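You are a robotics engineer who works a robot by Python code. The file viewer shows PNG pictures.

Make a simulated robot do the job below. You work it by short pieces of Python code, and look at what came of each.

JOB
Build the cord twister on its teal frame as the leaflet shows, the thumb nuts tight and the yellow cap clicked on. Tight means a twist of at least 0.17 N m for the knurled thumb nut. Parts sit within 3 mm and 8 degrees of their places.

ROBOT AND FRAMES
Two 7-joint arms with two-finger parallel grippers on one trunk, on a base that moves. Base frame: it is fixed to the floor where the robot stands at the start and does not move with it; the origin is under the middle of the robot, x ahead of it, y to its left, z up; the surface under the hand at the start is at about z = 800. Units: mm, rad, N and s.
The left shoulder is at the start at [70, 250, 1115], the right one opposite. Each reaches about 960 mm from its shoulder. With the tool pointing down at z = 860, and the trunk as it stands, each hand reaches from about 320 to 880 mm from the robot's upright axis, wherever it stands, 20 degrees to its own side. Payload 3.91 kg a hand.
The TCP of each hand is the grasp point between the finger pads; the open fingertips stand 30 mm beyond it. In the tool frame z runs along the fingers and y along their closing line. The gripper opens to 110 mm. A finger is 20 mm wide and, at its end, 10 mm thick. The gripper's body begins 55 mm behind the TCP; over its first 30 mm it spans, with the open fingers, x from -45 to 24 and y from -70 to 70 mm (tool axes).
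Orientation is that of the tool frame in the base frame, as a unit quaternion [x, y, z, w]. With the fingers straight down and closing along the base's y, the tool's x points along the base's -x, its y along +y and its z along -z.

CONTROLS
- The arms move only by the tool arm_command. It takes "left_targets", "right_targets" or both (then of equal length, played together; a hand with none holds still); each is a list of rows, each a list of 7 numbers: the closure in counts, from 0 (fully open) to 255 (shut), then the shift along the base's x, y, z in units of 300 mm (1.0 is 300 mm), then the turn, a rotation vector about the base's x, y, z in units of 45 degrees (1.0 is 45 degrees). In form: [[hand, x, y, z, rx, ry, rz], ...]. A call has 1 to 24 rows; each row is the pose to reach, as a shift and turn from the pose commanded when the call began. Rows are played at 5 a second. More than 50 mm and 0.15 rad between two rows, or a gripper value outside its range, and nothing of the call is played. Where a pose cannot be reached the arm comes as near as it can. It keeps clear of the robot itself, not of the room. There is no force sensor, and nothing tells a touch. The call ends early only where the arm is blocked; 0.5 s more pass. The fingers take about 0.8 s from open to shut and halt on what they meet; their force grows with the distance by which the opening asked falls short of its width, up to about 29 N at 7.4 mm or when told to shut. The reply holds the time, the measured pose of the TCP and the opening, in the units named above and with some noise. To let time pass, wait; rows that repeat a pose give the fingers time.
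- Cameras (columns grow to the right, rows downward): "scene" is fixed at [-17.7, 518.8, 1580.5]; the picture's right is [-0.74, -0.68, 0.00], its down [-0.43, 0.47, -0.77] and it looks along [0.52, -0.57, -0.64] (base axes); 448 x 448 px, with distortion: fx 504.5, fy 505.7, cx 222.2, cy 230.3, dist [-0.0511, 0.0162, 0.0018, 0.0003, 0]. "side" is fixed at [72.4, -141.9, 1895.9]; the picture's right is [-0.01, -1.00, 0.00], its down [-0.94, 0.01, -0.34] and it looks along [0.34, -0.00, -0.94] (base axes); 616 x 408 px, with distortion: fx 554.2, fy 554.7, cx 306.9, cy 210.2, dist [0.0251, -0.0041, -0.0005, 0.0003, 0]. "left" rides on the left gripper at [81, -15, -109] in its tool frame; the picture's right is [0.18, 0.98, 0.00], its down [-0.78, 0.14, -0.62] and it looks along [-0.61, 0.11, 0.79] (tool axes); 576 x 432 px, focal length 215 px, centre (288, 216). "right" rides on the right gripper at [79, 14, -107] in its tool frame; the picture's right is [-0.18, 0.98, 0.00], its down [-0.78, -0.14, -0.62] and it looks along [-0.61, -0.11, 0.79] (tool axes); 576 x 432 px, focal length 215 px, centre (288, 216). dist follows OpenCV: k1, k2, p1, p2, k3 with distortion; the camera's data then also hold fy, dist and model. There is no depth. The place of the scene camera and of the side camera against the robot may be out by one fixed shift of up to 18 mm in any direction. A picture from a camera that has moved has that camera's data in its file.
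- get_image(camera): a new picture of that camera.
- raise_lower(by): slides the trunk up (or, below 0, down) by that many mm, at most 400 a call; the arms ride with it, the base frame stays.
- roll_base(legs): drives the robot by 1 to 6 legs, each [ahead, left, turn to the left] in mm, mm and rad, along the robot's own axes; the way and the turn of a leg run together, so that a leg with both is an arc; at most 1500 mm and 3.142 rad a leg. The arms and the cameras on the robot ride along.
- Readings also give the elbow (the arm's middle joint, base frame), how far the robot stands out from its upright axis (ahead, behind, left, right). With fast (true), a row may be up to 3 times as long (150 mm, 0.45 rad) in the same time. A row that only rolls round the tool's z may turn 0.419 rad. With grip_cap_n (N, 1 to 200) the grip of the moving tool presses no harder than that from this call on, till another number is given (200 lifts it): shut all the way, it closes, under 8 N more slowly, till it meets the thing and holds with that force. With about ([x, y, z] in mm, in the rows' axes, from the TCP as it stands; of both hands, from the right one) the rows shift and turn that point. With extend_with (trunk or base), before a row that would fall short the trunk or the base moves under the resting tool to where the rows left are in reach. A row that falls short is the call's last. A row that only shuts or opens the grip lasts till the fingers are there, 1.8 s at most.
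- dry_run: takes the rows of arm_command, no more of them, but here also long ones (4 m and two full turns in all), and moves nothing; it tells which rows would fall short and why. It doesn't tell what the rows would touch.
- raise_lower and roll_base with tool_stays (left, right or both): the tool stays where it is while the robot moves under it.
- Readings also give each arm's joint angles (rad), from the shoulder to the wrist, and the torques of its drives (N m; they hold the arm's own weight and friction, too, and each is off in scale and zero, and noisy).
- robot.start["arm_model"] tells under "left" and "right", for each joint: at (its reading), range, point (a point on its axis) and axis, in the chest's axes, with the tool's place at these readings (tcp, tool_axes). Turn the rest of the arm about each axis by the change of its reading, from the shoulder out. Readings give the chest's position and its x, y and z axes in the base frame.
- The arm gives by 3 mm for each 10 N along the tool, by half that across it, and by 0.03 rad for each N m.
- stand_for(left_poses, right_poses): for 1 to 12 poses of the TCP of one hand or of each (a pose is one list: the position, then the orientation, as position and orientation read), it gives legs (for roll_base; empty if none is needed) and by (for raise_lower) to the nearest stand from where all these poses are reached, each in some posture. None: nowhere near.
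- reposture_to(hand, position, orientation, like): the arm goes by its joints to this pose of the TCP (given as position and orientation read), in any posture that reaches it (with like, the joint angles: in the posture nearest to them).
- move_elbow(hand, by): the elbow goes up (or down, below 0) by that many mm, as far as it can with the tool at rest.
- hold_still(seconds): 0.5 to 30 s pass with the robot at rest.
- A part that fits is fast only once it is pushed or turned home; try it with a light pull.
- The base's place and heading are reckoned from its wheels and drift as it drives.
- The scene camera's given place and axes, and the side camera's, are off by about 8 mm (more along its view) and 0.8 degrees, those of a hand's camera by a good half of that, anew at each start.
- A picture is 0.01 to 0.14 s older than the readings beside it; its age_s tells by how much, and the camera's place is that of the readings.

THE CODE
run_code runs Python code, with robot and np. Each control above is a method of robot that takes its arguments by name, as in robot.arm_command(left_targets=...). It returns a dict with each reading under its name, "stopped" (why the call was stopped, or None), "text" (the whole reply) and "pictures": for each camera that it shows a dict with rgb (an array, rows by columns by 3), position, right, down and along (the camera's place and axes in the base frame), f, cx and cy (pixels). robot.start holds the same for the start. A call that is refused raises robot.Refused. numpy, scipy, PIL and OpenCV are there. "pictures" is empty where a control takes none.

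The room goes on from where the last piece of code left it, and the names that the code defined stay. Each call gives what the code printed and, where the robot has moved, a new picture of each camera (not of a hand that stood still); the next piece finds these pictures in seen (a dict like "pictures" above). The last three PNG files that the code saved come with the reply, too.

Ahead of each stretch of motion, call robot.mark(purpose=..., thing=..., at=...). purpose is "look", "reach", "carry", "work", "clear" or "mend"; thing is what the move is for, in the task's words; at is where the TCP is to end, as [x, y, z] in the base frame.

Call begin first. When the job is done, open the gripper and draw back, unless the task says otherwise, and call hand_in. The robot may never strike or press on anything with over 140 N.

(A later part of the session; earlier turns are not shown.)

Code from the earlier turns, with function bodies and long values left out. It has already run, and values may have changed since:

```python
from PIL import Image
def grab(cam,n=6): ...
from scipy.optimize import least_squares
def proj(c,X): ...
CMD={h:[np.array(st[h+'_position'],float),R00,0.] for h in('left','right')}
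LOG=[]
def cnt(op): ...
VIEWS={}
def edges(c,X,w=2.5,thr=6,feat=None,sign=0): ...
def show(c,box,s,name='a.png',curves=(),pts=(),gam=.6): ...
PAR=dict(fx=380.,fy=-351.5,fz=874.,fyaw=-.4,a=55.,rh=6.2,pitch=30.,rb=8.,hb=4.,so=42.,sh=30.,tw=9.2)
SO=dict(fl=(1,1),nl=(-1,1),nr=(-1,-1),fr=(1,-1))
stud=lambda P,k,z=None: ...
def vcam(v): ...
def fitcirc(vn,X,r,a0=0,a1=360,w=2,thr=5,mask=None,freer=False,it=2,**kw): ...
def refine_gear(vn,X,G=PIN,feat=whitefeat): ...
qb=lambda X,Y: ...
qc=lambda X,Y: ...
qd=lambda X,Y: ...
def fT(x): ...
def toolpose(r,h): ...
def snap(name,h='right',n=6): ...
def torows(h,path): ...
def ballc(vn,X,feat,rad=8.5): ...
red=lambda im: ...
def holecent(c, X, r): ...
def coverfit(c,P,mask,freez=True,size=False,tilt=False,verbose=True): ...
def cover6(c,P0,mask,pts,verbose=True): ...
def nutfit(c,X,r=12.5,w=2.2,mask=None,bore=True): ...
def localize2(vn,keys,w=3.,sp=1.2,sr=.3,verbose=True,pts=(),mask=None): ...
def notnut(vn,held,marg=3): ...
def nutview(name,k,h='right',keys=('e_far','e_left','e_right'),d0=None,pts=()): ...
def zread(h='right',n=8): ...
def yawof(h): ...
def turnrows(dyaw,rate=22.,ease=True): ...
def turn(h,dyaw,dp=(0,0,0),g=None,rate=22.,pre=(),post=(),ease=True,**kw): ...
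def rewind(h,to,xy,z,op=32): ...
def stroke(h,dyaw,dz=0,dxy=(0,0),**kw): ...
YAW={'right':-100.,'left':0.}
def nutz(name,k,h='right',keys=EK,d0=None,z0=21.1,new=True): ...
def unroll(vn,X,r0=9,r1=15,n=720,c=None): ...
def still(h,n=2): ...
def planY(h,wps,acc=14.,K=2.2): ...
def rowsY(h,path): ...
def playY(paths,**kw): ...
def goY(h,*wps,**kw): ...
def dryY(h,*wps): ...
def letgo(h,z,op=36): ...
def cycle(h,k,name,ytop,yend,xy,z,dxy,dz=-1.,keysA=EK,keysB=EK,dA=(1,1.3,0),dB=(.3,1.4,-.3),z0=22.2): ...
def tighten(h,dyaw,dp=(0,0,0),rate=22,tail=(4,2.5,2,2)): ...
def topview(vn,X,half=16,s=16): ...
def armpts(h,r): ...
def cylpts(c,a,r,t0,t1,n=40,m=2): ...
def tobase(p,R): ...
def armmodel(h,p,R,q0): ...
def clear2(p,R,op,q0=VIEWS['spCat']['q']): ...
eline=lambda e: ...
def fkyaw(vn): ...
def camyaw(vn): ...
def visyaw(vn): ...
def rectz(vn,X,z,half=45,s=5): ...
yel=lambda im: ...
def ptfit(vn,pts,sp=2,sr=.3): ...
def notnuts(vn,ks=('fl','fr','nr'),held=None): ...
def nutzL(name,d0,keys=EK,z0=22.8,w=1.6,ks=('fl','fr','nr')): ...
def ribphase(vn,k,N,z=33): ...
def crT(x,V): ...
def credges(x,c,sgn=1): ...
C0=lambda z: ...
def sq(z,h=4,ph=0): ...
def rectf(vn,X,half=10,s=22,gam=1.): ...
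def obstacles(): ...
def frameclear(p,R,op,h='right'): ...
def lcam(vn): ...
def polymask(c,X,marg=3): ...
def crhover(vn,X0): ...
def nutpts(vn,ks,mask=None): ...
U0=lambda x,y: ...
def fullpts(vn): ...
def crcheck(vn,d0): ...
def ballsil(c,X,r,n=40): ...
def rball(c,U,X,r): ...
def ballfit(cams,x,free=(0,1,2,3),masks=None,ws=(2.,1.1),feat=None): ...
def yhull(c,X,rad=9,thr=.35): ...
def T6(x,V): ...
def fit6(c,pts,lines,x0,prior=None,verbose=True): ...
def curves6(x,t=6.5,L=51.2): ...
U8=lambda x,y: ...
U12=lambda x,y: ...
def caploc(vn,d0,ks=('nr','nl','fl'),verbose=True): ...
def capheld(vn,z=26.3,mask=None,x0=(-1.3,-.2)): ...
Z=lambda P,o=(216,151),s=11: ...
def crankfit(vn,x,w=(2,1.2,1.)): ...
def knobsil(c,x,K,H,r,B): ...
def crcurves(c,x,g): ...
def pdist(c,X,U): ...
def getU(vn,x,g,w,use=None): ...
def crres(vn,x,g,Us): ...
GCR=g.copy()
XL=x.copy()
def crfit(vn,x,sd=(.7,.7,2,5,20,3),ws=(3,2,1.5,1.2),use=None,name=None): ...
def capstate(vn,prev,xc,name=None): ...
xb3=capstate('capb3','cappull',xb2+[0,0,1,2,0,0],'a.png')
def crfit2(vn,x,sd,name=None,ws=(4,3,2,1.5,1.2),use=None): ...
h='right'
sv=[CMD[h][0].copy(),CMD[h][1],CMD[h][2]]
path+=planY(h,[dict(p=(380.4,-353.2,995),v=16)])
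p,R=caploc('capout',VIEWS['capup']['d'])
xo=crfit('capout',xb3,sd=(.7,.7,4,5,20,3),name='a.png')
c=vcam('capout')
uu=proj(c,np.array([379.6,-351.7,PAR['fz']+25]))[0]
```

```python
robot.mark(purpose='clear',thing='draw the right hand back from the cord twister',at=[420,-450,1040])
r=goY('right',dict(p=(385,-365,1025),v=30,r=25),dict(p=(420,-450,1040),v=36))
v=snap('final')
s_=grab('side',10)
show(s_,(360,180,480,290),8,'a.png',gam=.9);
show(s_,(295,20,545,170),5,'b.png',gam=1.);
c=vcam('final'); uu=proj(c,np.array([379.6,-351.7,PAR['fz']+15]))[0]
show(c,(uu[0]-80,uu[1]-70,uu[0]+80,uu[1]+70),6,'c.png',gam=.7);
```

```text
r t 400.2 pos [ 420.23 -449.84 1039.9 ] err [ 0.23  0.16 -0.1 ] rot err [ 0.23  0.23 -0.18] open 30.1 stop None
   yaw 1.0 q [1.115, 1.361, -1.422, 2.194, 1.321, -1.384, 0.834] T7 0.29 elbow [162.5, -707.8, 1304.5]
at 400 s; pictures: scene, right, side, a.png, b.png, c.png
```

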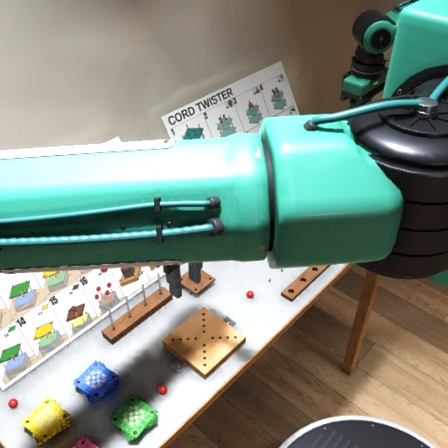

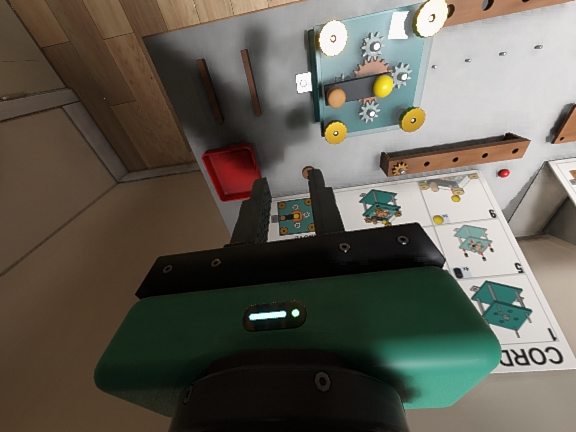

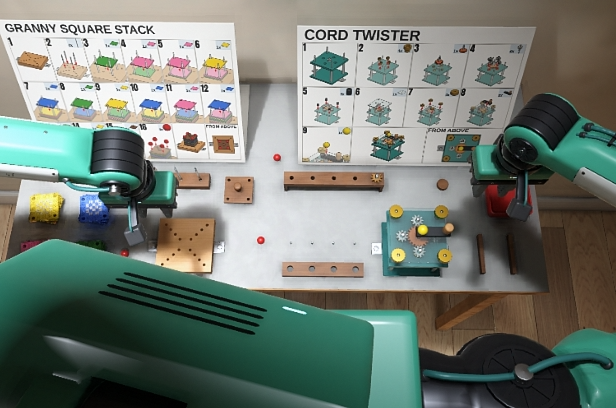

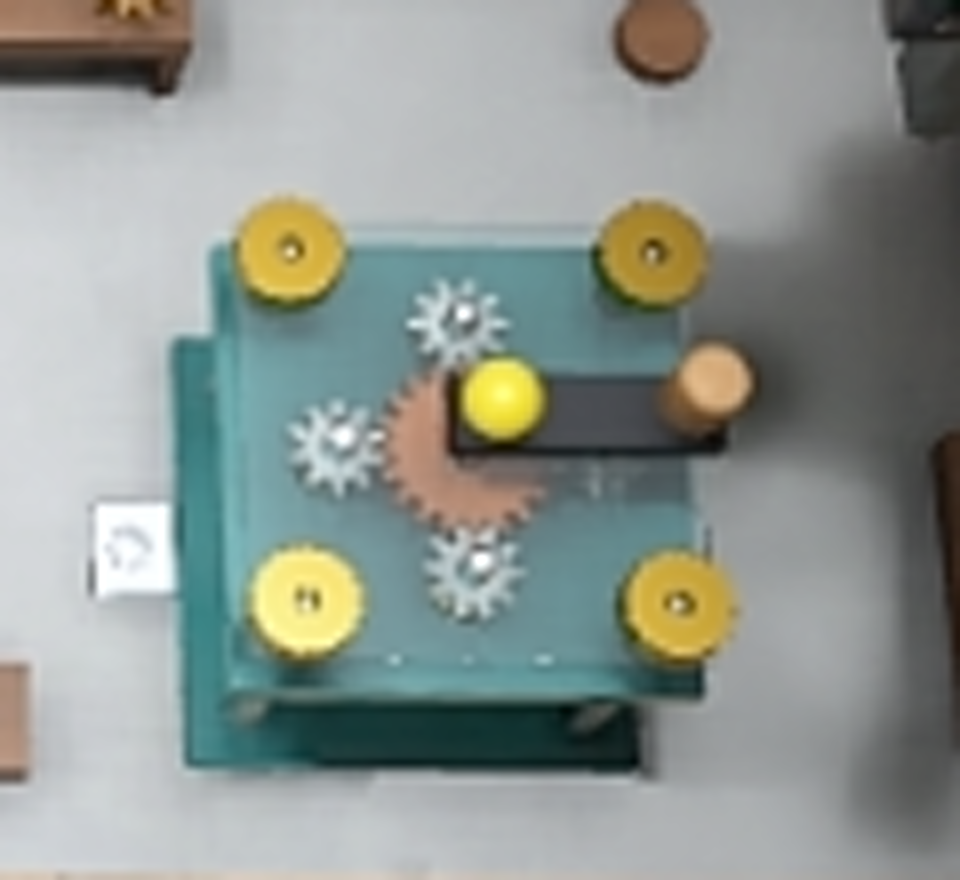

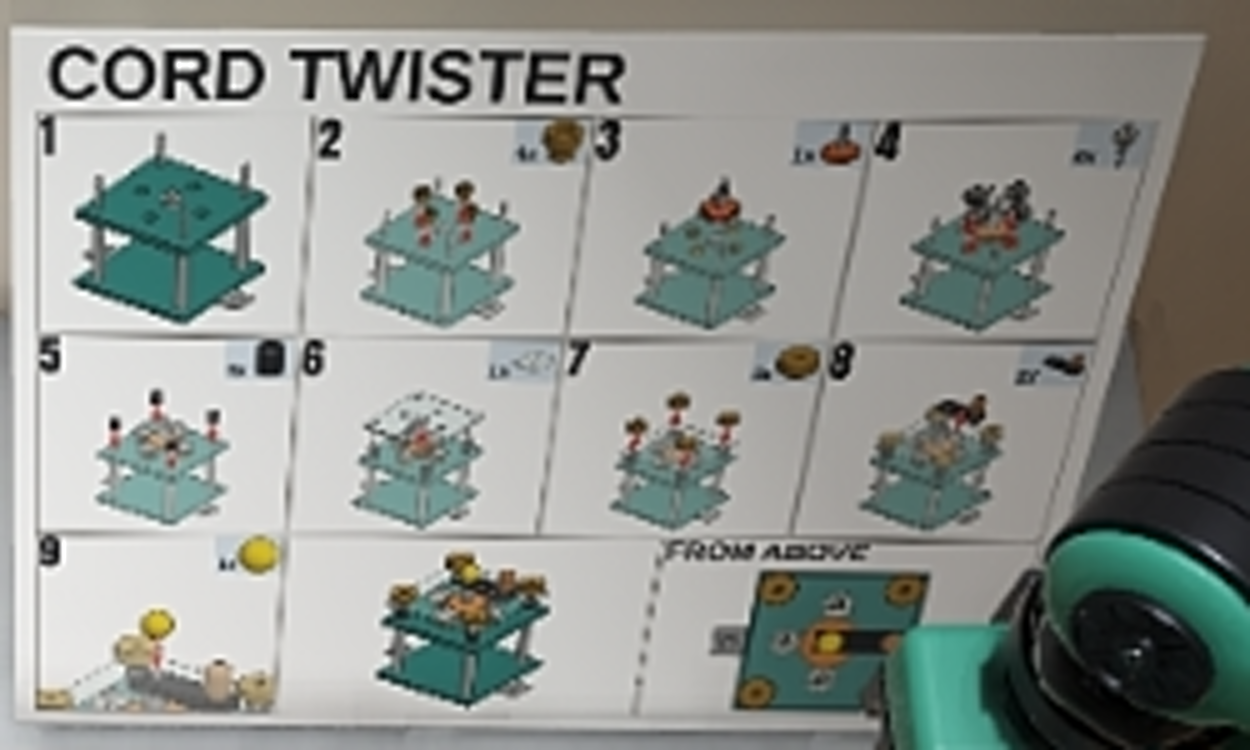

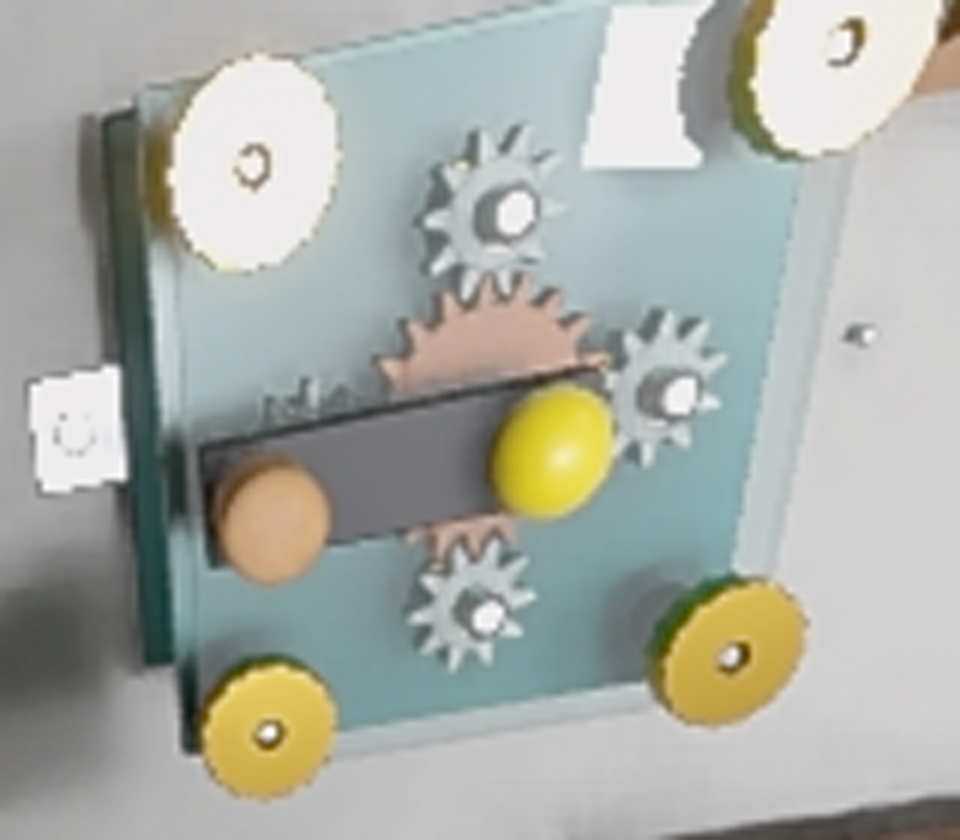

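```python
v=VIEWS['final']; v['d']=np.array(VIEWS['capout']['d'],float)
# localise from all four nut tops
for it,w in enumerate((3,1.5,1.2)):
    c=vcam('final'); obs=[]
    for k in SO:
        X,r_,U=fitcirc(c,stud(PAR,k,33),12.2,w=w,freer=False); obs.append((stud(PAR,k,33),proj(c,X)[0]))
    def f(d):
        v['d']=d; cc=vcam('final'); return np.r_[np.concatenate([(proj(cc,X)[0]-u_)/.3 for X,u_ in obs]),d[:3]/2,d[3:]/np.array([.2,.2,.2])]
    d0=v['d'].copy(); s=least_squares(f,d0); v['d']=s.x
print('d',s.x,'res',np.abs(s.fun).max().round(2))
xf=crfit('final',xo,sd=(1,1,2,5,20,3),use=[2,4,6,7])
xb=np.array([379.4,-352.8,PAR['fz']+52,8.9])
for w in(2,1.2,1.):
    Us={vn:edges(vcam(vn),ballsil(vcam(vn),xb[:3],xb[3],60),w,thr=3) for vn in('capout','final')}
    s=least_squares(lambda q:np.concatenate([rball(vcam(vn),U,q[:3],q[3]) for vn,U in Us.items()]),xb,loss='cauchy',f_scale=.3); xb=s.x
print('cap',xb,'above plate',xb[2]-PAR['fz'])
a=robot.start['pictures']['side']['rgb']; b=s_['rgb']
Image.fromarray(np.vstack([a[70:310],b[70:310]])).resize((1232,960),Image.BICUBIC).save('a.png')
```

```text
d [-0.51  0.82  0.46 -0.   -0.   -0.  ] res 0.57
final [ 378.54 -354.35  923.82  -89.02    2.58    1.28] top above plate 47.43 sd [0.24 0.2  1.35 0.16 0.47 0.31] rms 1.59 [0, 0, 30, 0, 45, 0, 6, 20, 0]
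cap [ 378.85 -352.35  928.34    8.8 ] above plate 51.95604616463311
at 400 s; pictures: a.png
```

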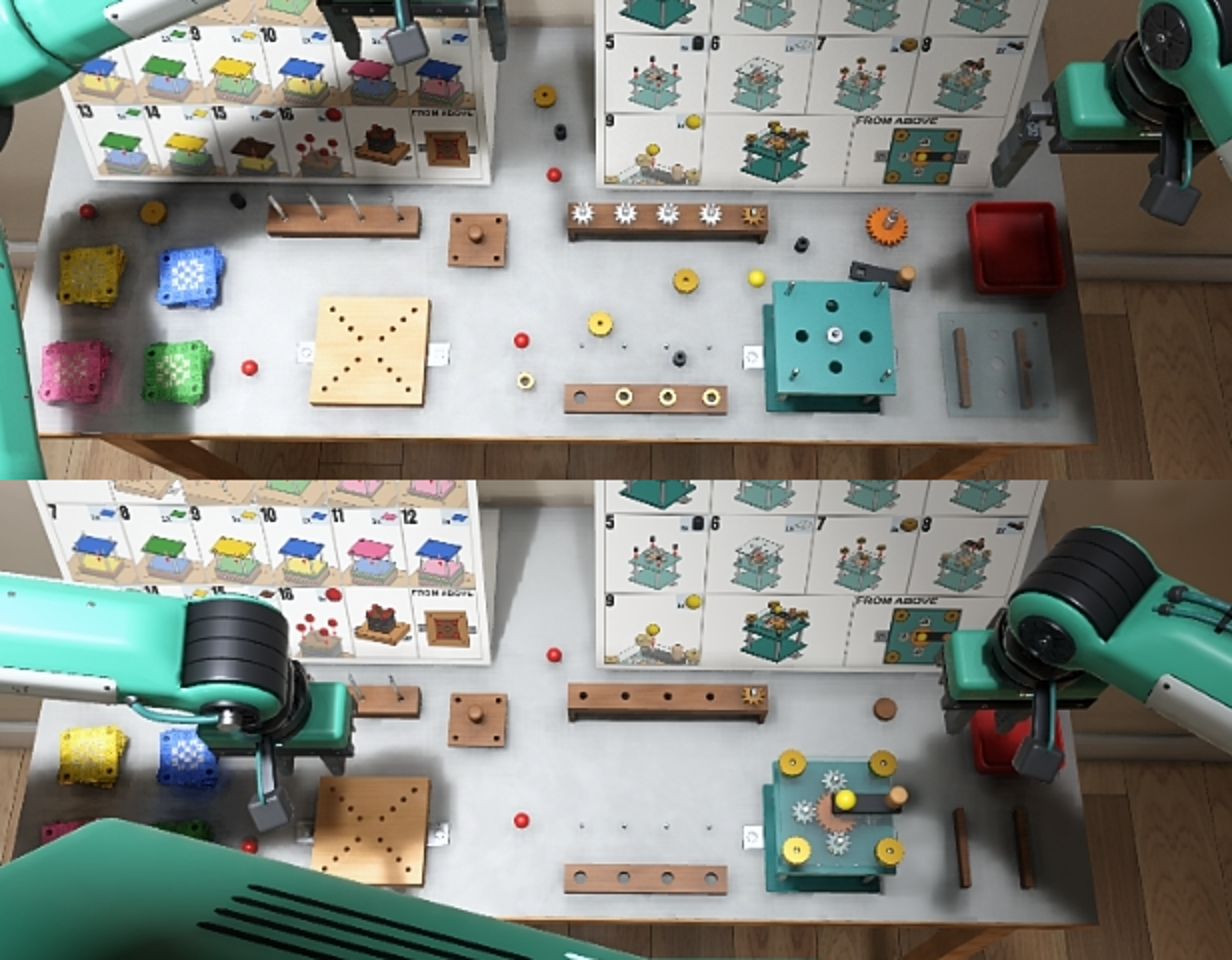

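Request:
hand_in()

```text
Handed in.
```

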